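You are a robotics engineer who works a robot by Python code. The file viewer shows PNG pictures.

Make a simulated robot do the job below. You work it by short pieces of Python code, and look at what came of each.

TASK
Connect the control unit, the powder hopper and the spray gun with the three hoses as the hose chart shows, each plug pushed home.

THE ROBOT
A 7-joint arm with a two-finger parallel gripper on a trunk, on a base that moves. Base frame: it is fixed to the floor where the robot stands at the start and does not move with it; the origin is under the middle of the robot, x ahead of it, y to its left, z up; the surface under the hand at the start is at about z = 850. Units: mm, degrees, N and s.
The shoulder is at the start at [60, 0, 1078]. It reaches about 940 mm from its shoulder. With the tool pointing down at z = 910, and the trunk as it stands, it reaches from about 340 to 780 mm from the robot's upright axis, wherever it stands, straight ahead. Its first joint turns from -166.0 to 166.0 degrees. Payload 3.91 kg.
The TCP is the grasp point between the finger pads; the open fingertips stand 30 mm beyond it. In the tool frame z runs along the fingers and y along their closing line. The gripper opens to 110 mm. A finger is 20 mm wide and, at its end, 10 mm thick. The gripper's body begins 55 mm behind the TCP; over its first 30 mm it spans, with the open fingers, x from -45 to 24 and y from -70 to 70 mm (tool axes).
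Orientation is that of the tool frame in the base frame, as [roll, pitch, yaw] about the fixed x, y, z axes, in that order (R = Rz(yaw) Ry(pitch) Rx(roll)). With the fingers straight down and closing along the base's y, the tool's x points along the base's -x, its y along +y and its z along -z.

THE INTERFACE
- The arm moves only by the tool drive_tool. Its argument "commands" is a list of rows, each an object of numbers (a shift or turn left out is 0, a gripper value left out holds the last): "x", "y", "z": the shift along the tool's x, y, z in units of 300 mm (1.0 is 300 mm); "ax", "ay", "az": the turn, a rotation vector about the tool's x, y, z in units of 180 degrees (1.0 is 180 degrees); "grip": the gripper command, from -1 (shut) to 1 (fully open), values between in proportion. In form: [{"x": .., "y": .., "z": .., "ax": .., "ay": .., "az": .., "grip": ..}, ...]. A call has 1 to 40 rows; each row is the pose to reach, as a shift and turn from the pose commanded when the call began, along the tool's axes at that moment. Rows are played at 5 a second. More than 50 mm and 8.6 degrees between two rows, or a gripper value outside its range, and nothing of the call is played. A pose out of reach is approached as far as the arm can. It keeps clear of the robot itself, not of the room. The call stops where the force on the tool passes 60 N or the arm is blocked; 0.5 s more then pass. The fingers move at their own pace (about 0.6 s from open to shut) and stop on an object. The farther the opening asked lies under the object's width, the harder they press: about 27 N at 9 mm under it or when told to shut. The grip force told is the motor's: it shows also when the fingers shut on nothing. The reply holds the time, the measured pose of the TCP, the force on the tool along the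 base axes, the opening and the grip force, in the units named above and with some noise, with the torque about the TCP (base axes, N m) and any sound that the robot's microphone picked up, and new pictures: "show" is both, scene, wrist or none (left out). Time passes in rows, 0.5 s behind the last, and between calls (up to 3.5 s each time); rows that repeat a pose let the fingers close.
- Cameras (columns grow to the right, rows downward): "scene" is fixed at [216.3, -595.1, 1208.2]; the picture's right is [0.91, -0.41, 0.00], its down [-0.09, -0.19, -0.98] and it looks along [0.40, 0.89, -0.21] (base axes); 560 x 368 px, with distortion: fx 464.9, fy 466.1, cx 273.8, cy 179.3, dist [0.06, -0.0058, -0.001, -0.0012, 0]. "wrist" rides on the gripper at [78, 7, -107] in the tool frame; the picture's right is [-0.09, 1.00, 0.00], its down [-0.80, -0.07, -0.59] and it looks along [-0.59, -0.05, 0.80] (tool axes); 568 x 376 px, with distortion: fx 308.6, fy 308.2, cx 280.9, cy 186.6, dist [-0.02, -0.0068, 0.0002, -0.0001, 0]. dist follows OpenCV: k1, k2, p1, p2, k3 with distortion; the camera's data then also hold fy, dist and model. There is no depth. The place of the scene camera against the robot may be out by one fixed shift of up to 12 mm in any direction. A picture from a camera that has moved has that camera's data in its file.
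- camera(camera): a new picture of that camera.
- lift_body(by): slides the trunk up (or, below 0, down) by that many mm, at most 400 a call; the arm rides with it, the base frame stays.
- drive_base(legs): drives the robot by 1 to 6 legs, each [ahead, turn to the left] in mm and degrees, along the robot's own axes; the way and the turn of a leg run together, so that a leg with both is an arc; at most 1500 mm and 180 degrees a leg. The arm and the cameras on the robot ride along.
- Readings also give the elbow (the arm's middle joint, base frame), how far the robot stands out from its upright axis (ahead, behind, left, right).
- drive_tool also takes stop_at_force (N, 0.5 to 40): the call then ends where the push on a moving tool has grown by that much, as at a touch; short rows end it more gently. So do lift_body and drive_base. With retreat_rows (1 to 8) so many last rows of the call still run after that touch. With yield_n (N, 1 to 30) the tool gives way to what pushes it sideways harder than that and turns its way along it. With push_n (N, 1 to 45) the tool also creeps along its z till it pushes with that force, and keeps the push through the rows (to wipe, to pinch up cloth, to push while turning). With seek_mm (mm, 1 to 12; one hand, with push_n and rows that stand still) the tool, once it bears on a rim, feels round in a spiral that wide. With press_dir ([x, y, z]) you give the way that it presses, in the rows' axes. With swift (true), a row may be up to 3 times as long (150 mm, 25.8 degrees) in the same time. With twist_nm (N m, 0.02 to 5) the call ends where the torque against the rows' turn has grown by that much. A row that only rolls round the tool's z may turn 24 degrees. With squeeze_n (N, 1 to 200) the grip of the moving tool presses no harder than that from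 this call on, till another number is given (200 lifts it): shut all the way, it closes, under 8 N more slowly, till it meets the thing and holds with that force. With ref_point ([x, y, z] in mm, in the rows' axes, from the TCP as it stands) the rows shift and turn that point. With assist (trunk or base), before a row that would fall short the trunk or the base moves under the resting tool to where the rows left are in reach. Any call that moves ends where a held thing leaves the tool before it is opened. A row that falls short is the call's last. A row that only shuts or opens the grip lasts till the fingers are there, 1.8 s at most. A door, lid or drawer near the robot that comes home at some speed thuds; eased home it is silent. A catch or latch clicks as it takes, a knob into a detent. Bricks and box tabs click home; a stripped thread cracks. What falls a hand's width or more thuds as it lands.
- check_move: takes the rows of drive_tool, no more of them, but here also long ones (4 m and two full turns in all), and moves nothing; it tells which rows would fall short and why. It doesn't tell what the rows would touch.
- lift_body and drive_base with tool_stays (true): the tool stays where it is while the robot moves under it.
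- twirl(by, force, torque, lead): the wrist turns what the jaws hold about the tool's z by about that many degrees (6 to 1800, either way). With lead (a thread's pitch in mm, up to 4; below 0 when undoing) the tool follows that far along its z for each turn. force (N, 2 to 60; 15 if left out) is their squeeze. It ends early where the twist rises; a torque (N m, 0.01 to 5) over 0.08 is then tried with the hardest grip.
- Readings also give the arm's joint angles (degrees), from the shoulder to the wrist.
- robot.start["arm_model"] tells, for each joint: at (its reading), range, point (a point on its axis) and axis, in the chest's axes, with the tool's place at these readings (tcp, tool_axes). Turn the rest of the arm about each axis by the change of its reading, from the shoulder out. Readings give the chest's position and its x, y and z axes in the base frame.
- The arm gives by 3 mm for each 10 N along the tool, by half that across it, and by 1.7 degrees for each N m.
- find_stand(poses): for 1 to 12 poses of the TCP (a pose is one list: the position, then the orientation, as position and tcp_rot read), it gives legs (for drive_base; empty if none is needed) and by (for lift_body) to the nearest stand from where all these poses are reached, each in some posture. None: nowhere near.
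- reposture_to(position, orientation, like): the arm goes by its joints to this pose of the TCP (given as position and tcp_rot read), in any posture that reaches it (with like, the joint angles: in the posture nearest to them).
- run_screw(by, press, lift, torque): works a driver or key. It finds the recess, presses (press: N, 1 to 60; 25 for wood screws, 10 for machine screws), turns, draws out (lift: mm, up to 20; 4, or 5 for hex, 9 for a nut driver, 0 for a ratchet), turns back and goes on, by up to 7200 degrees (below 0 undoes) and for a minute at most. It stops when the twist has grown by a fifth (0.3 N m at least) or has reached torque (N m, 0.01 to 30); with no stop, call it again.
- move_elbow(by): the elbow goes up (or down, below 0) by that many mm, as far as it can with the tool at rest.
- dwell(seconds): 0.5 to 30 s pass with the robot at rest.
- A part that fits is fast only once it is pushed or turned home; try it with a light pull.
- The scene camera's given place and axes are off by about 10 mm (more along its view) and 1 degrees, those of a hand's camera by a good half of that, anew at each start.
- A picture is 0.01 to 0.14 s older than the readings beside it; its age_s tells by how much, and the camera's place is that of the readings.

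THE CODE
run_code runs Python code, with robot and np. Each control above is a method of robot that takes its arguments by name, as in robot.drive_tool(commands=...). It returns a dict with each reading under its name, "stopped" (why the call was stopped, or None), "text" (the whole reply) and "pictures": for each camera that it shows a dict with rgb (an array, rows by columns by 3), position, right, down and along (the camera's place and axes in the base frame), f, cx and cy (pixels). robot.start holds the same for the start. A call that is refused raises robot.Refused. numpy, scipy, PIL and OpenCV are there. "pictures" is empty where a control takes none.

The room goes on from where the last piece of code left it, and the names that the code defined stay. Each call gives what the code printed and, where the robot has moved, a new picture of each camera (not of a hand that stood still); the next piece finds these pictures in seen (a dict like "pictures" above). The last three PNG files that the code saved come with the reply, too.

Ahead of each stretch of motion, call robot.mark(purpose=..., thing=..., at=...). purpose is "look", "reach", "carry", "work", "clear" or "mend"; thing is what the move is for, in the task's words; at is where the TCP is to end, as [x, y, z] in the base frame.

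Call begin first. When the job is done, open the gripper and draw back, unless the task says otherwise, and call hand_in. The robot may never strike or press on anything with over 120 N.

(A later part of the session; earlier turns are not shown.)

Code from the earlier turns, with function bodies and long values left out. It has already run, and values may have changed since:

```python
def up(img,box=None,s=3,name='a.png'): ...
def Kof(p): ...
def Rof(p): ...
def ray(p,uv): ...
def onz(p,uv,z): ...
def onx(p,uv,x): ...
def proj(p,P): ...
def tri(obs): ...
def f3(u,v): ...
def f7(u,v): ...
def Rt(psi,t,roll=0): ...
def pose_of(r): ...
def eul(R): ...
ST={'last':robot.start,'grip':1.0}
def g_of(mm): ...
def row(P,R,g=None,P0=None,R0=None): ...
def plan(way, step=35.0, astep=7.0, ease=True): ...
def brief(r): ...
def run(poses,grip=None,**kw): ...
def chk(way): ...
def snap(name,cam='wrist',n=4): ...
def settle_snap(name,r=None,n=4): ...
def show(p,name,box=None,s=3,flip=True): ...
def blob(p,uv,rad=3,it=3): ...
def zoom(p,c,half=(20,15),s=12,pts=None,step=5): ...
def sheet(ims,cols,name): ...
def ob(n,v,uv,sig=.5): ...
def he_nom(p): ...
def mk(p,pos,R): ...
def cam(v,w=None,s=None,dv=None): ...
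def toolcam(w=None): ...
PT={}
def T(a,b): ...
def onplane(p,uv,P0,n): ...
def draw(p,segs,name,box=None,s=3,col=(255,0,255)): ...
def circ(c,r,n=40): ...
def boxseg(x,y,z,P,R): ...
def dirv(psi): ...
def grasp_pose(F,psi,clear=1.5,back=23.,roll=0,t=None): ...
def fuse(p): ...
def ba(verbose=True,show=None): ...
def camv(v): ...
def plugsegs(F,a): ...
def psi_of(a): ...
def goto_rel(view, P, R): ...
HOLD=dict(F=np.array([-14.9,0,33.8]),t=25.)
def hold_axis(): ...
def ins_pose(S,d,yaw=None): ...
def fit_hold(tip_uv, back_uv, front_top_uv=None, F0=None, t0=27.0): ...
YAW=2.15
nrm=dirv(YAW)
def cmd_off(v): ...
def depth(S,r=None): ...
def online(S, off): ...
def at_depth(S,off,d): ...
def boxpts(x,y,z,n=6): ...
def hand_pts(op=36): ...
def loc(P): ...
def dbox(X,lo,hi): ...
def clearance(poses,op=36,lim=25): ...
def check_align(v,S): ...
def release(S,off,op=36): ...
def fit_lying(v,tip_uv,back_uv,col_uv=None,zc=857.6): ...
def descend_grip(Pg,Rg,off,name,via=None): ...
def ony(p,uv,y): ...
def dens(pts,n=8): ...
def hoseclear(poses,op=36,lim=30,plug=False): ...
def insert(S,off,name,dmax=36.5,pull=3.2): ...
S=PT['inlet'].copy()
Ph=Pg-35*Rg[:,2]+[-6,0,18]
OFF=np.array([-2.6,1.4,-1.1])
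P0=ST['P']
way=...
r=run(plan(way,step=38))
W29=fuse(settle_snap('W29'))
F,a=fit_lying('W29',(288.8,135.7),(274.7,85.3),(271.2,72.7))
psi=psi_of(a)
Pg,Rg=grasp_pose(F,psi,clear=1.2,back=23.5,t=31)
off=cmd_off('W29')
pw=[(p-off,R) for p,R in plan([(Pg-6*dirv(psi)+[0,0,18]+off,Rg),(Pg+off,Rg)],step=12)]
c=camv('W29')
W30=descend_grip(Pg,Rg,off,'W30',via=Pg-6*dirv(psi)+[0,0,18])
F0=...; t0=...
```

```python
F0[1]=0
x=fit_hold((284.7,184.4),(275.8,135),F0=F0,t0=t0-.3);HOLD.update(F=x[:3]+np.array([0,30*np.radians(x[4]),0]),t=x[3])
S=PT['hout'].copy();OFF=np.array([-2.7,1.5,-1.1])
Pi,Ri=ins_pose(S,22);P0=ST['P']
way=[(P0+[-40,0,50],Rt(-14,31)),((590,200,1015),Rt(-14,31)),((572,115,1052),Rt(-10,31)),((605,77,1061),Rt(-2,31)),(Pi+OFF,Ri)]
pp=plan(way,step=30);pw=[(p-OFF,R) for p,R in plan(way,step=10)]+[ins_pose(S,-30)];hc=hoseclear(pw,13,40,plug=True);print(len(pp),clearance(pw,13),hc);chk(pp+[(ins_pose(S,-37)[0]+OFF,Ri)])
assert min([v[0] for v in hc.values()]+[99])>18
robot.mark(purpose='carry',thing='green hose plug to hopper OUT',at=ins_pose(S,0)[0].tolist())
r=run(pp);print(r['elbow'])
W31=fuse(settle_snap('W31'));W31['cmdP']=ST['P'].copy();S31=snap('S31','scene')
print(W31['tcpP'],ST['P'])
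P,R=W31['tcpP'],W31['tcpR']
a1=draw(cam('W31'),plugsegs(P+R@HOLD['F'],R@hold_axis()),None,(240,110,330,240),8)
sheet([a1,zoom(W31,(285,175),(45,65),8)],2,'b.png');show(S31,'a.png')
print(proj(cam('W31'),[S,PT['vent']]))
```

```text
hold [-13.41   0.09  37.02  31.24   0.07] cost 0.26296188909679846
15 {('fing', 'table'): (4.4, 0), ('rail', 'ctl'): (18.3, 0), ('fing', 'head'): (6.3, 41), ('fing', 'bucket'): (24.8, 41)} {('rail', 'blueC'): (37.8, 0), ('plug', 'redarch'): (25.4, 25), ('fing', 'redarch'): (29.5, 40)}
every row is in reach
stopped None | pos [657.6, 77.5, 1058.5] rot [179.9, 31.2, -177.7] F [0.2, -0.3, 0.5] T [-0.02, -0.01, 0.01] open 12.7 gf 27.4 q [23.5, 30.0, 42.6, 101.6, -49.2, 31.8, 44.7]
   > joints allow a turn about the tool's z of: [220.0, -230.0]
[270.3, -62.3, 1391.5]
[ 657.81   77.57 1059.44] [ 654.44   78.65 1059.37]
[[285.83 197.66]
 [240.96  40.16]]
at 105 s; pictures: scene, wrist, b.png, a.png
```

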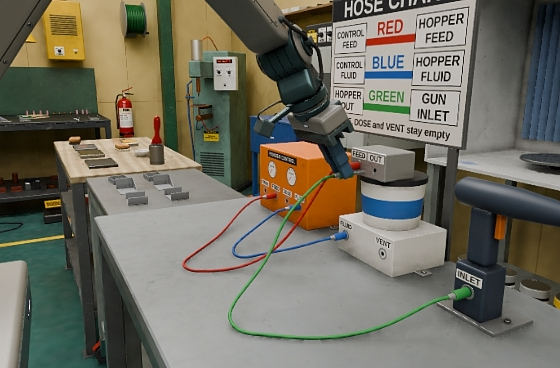

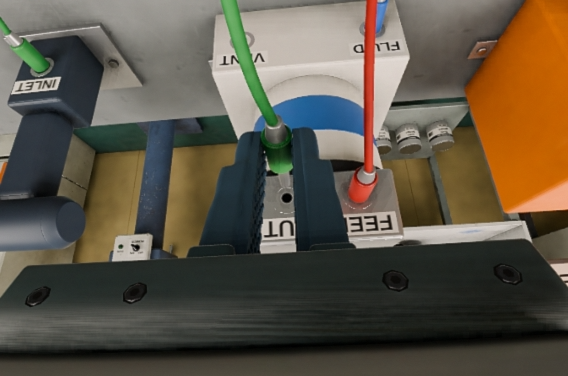

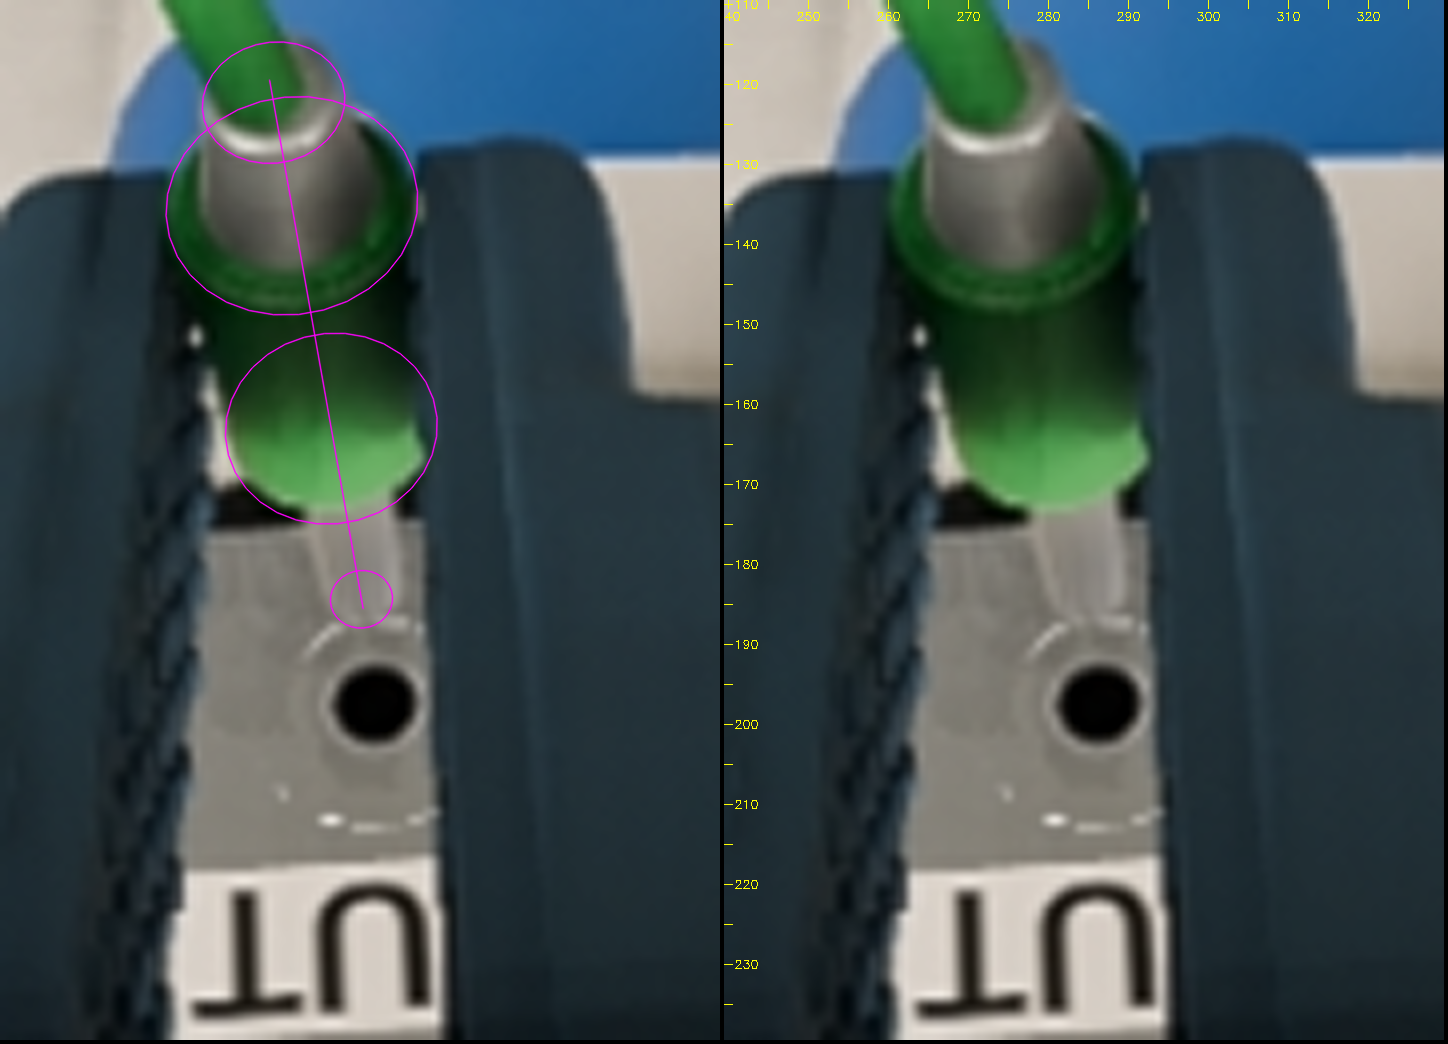

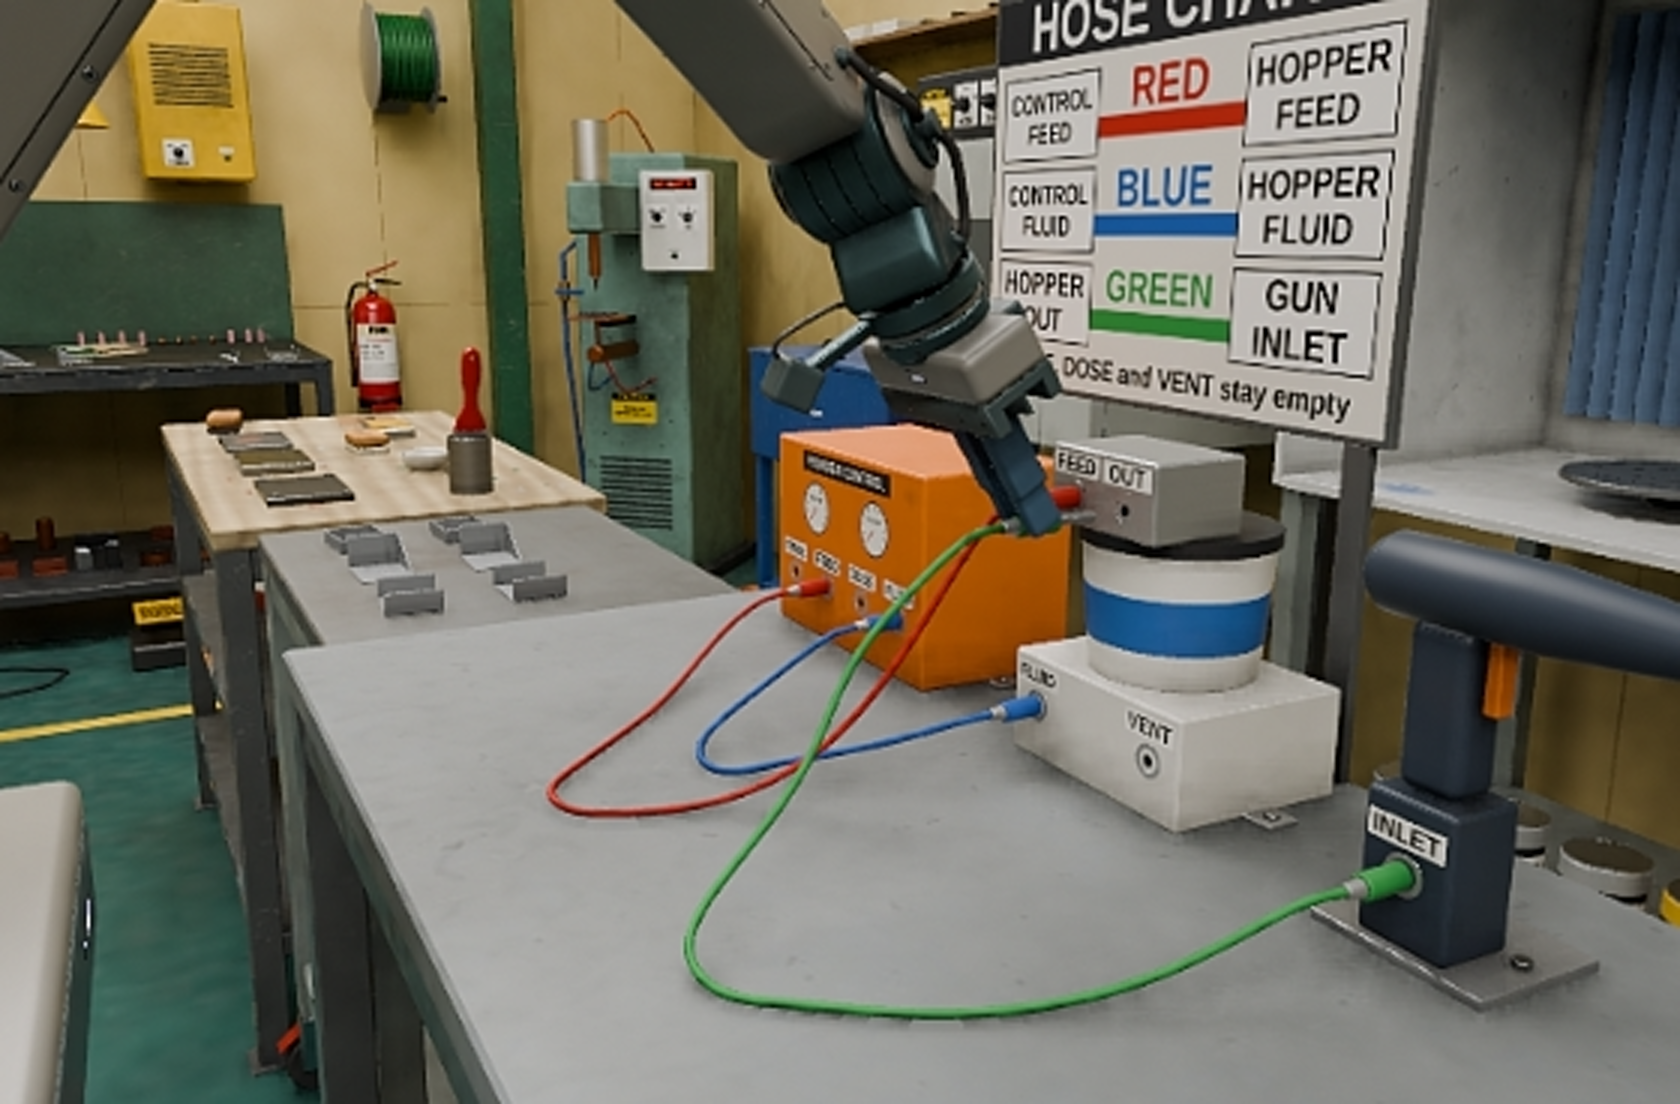

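```python
b=blob(W31,(286.3,197.6),7);ob('hout','W31',b,.25);print(b)
ba(False,show=['hout','W31'])
S=PT['hout'].copy();off=check_align('W31',S)+[0,-.4,0];print(off,cmd_off('W31'))
robot.mark(purpose='work',thing='green hose plug into hopper OUT',at=ins_pose(S,-30)[0].tolist())
ok=insert(S,off,'W32',pull=2.6);print(ok)
W32=fuse(settle_snap('W32'));S32=snap('S32','scene',8)
sheet([zoom(W32,(283,165),(45,50),8),zoom(W32,(375,150),(45,50),8)],2,'a.png')
```

```text
(np.float64(286.41), np.float64(197.55))
cost 31.1 w [-4.17  1.88  6.66  0.29 -0.41 -0.08] [0.36 0.28 0.51 0.09 0.11 0.08] s [ 6.62  8.93 -5.58 -0.65  0.18 -0.9 ] f [ 9.54  1.01 29.71]
hout [ 739.73   80.48 1035.76] [0.78 0.38 0.6 ]
W31 {'hout': [-0.0, 0.0]} [ 0.01 -0.21  0.03 -0.01 -0.   -0.02]
socket - tip (along, left, up) [21.29 -0.24  0.96]
[-3.39  0.73 -0.13] [-3.38  1.29 -0.1 ]
stopped None | pos [689.4, 79.1, 1061.2] rot [-180.0, 31.0, -177.8] F [-0.5, 0.5, -0.4] T [0.04, 0.12, -0.04] open 12.7 gf 26.9 q [21.5, 34.4, 42.1, 94.4, -48.8, 35.1, 42.0]
   > joints allow a turn about the tool's z of: [210.0, -230.0]
tip rel socket [10.22  0.69  0.48]
stopped None | pos [709.1, 78.6, 1062.6] rot [-179.9, 30.4, -177.9] F [-14.0, -2.3, -1.1] T [-0.06, 0.32, -0.05] open 12.6 gf 26.7 q [20.8, 38.1, 43.2, 88.8, -49.3, 38.7, 40.2]
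   > joints allow a turn about the tool's z of: [210.0, -220.0]
   > heard: snap
tip rel socket [29.62 -0.75  1.24]
push 14.076430776695318 neutral 29.63344840161204
stopped None | pos [707.8, 78.3, 1061.4] rot [-180.0, 31.4, -177.8] F [7.4, 0.1, -1.9] T [0.02, -0.12, 0.0] open 12.6 gf 27.4 q [20.9, 37.0, 42.7, 90.5, -49.9, 36.6, 41.4]
   > mean force: [7.64, 0.83, -1.69]
   > joints allow a turn about the tool's z of: [210.0, -220.0]
tip rel socket [28.75 -0.8   1.1 ]
True
at 110 s; pictures: scene, wrist, a.png
```

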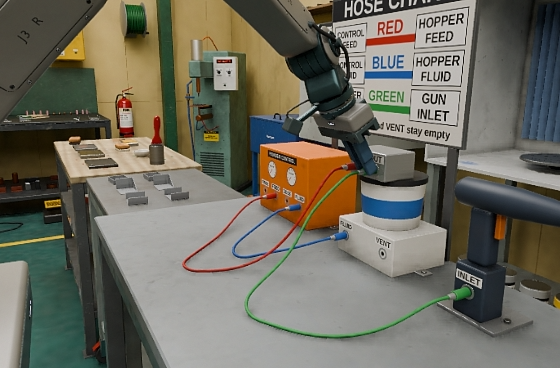

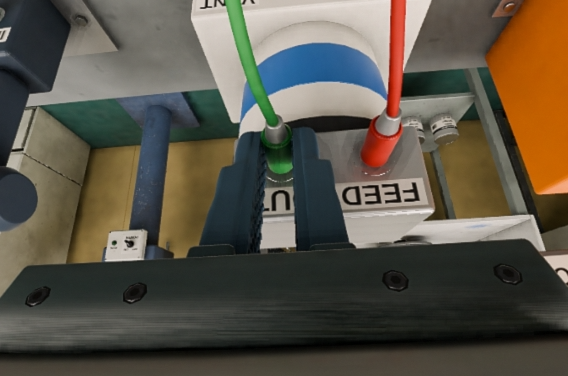

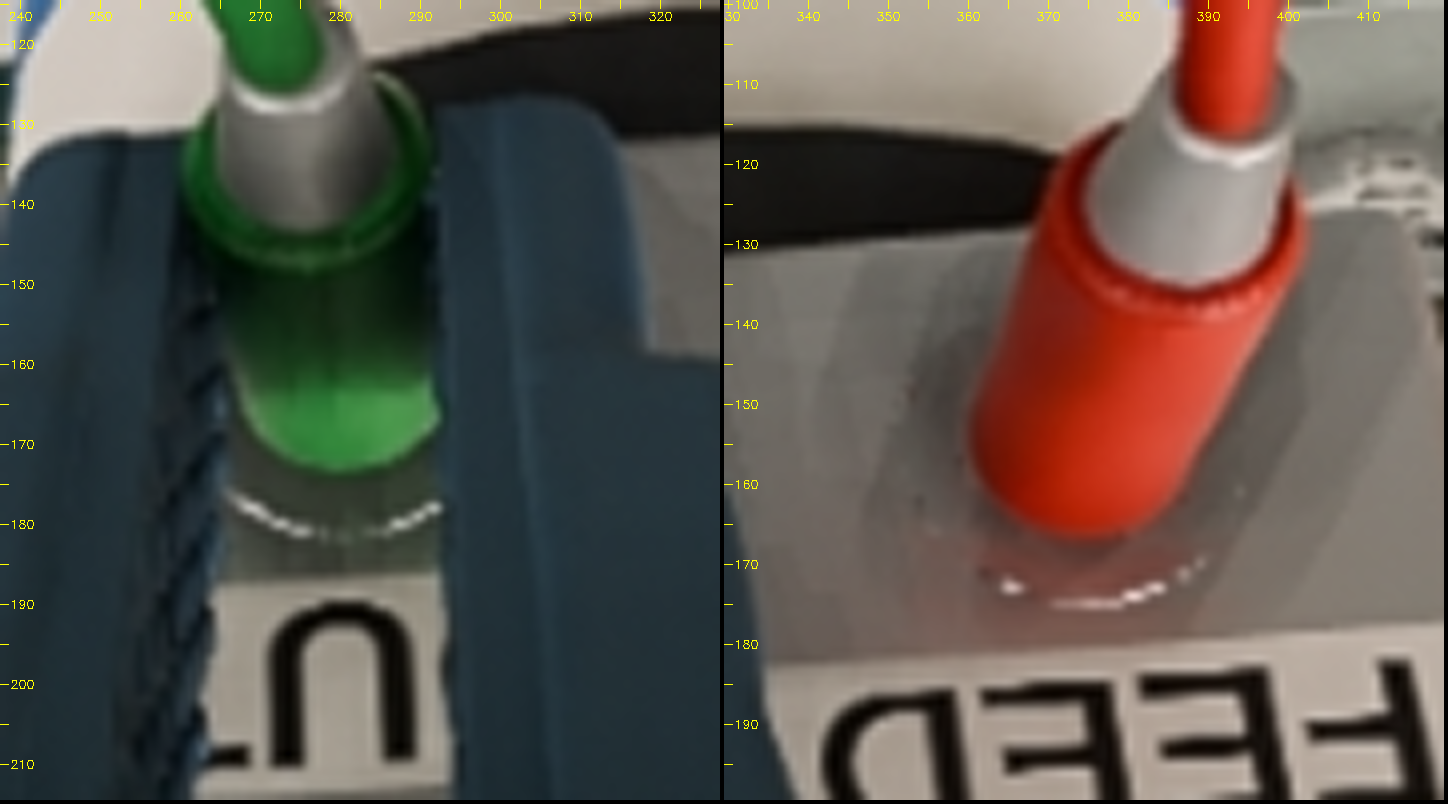

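```python
ST['dn']=30.3;P0=ST['P']
Pe=np.array([520,85,1150.])
robot.mark(purpose='clear',thing='green hose plug in hopper OUT',at=Pe.tolist())
release(S,off,32)
pp=plan([(P0+[-28,0,45],ST['R']),(Pe,Rt(YAW,33))],step=35)
g=[g_of(32)]*3+list(np.linspace(g_of(32),1,len(pp)-2)[1:])
r=run(pp,grip=g)
W33=fuse(settle_snap('W33'));S33=snap('S33','scene',8)
show(S33,'a.png');show(W33,'b.png')
Sc=cam('S33');ims=[]
for n in('cfeed','cfluid','hfluid','hfeed','hout','inlet'):
    c=proj(Sc,PT[n]-18*nrm)[0].astype(int);sg=plugsegs(PT[n],nrm)
    ims.append(draw(Sc,sg[:2]+sg[3:4],None,(c[0]-20,c[1]-14,c[0]+20,c[1]+14),13))
sheet(ims,3,'c.png')
```

```text
stopped None | pos [706.4, 80.1, 1061.8] rot [-180.0, 31.4, -177.8] F [0.1, -0.4, 1.5] T [-0.01, -0.02, 0.02] open 31.4 gf 0.0 q [20.9, 37.0, 42.7, 90.3, -49.8, 36.8, 41.2]
   > joints allow a turn about the tool's z of: [210.0, -220.0]
stopped None | pos [520.5, 85.2, 1151.4] rot [-180.0, 33.0, -177.8] F [0.4, 0.9, -0.1] T [0.0, -0.01, -0.01] open 109.9 gf 0.0 q [50.4, -1.8, 62.3, 119.3, -8.0, 29.3, 16.0]
   > joints allow a turn about the tool's z of: [220.0, -190.0]
at 113 s; pictures: scene, wrist, a.png, b.png, c.png
```

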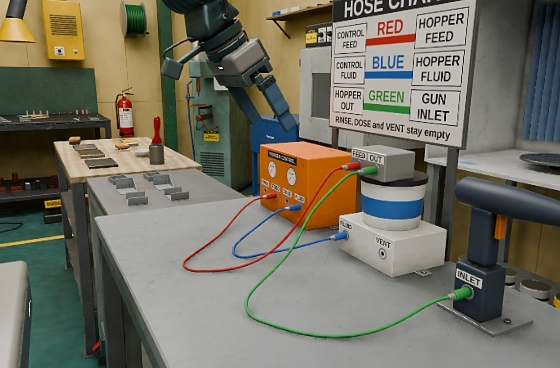

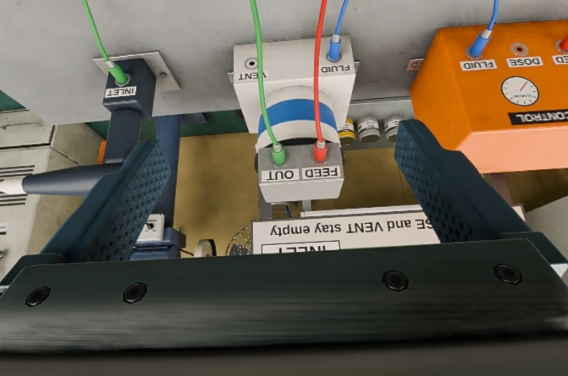

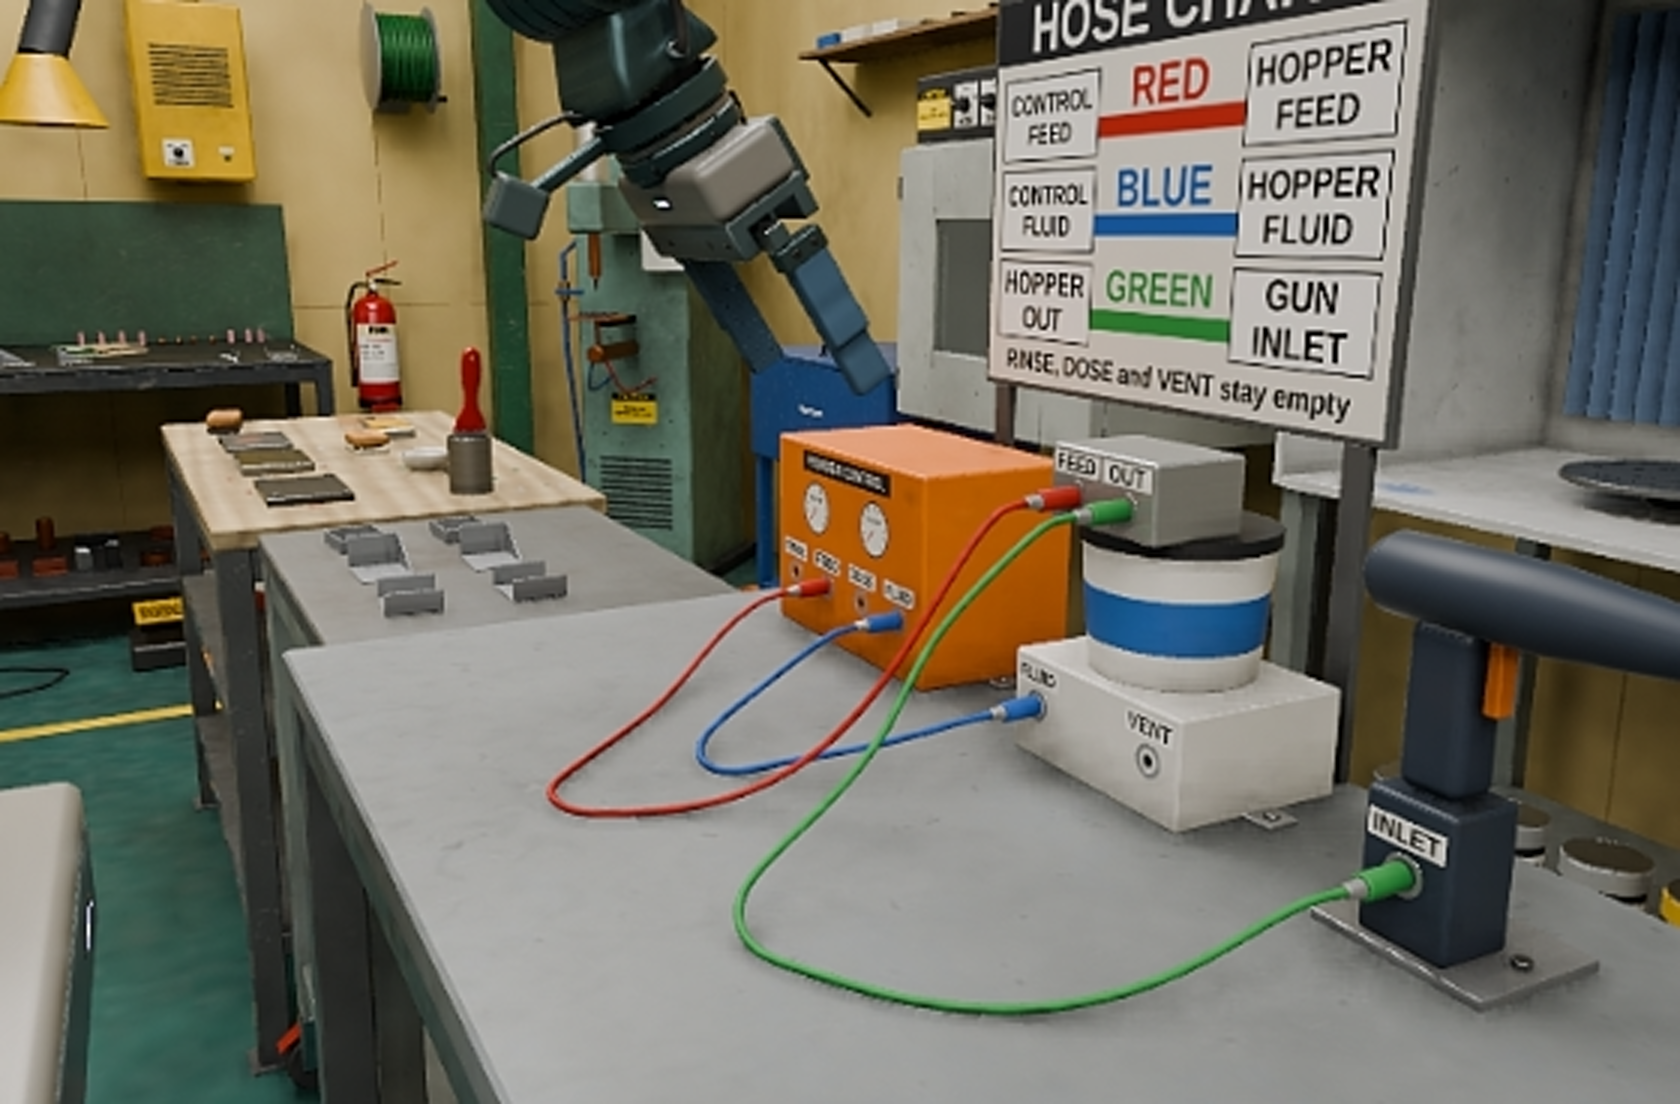

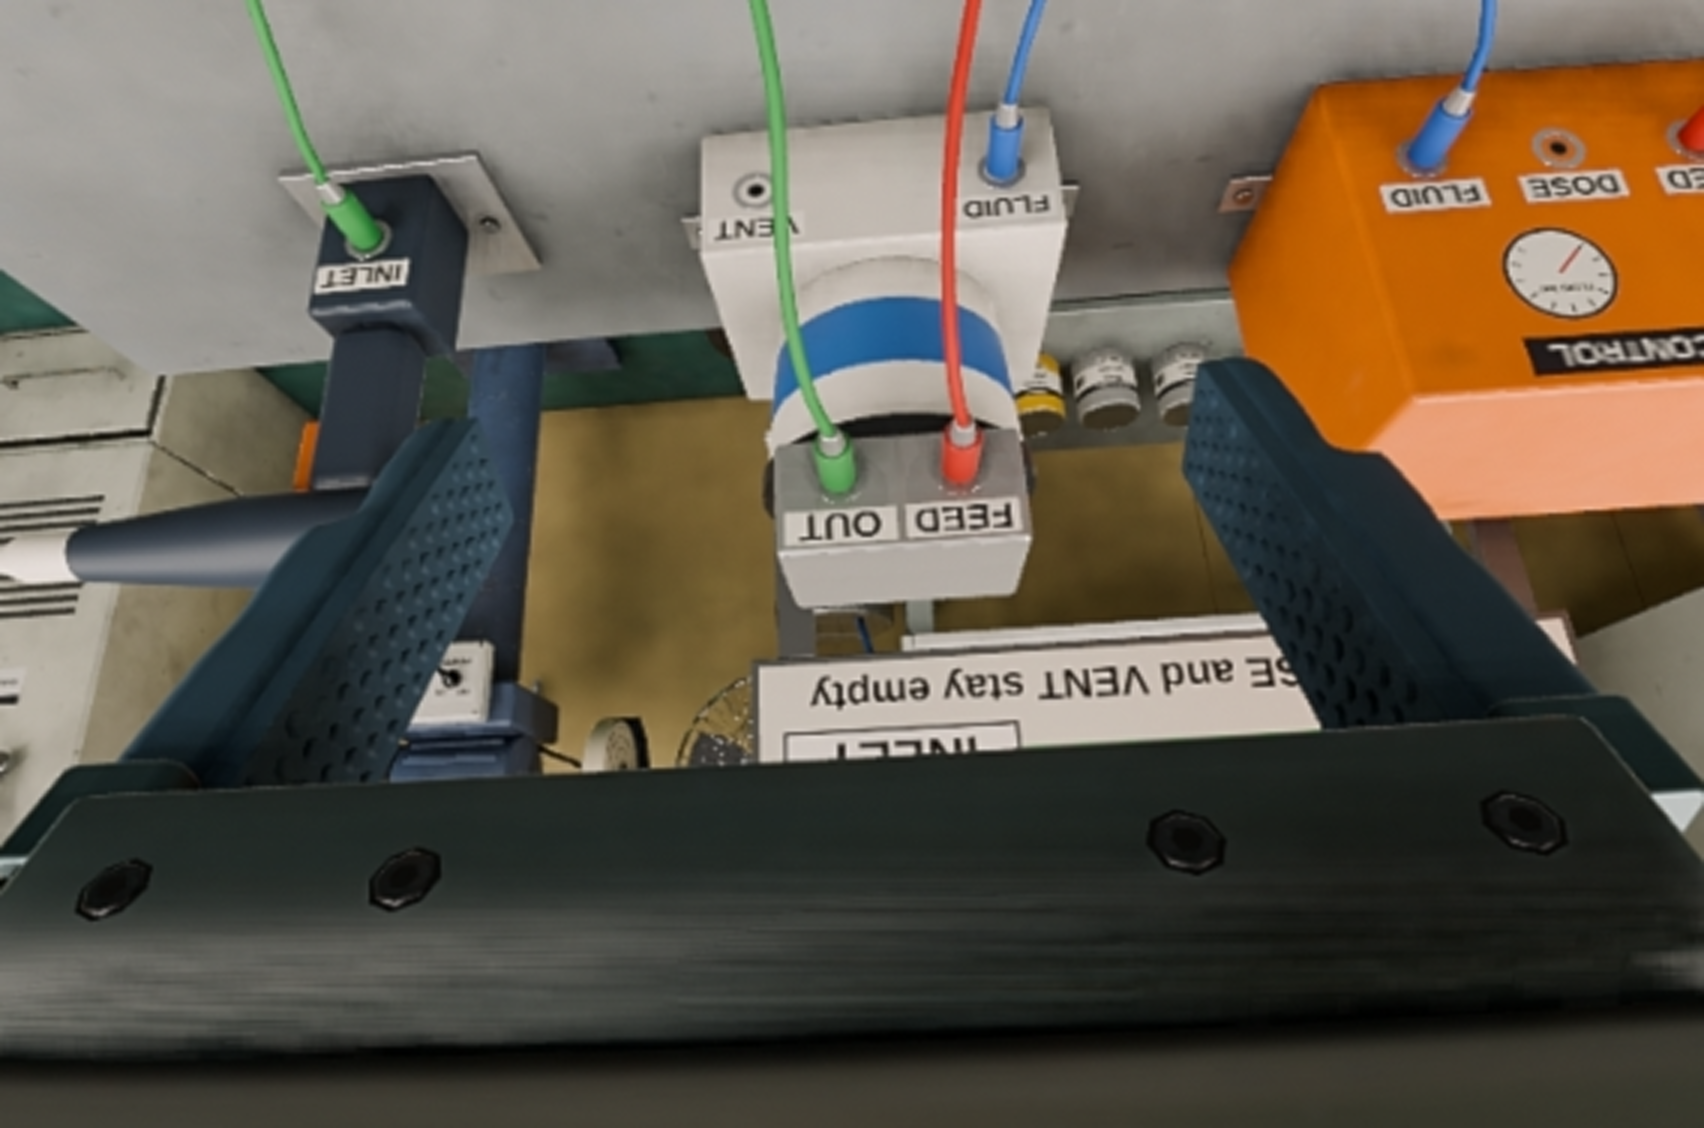

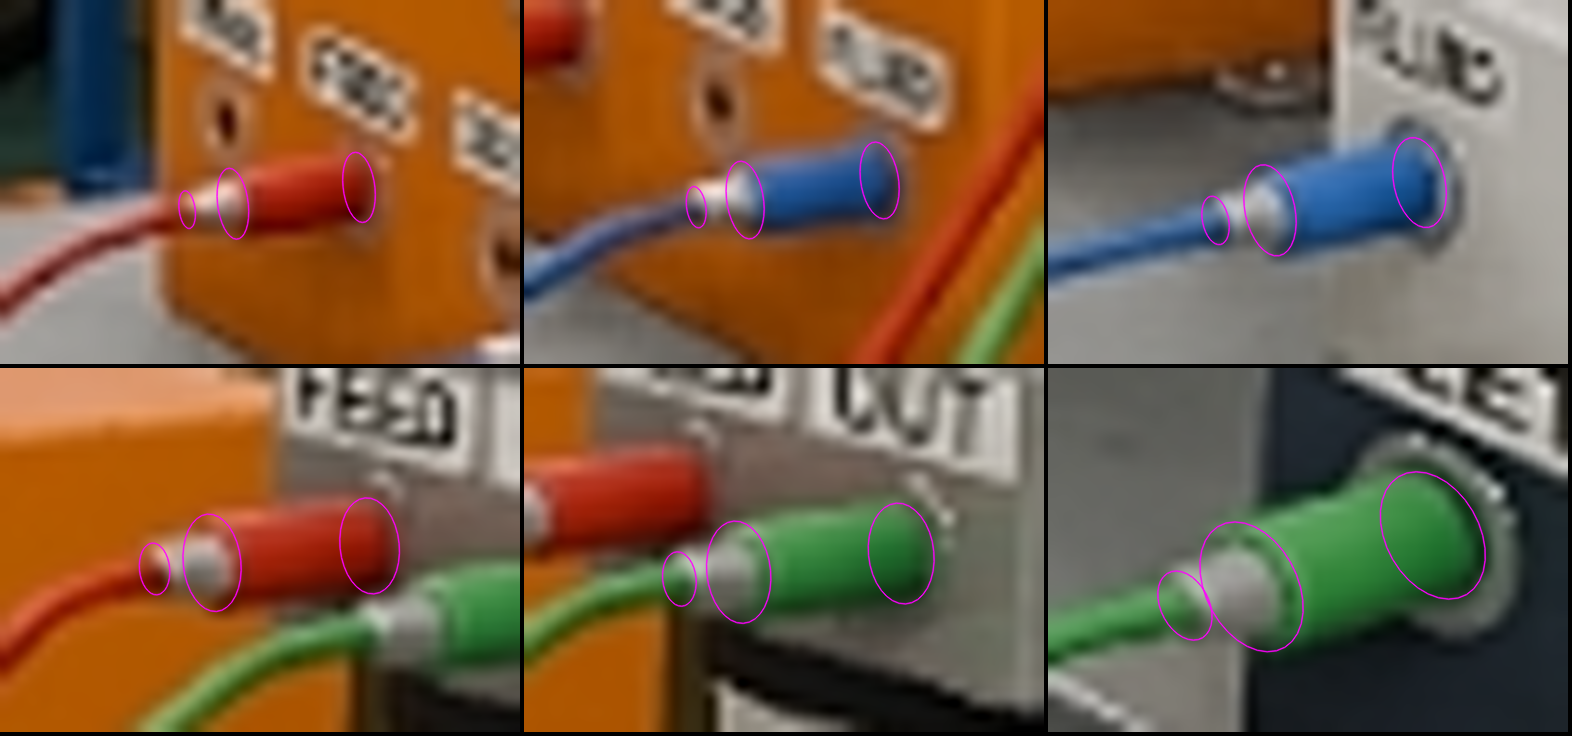

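Request:
hand_in()

```text
Handed in.
```

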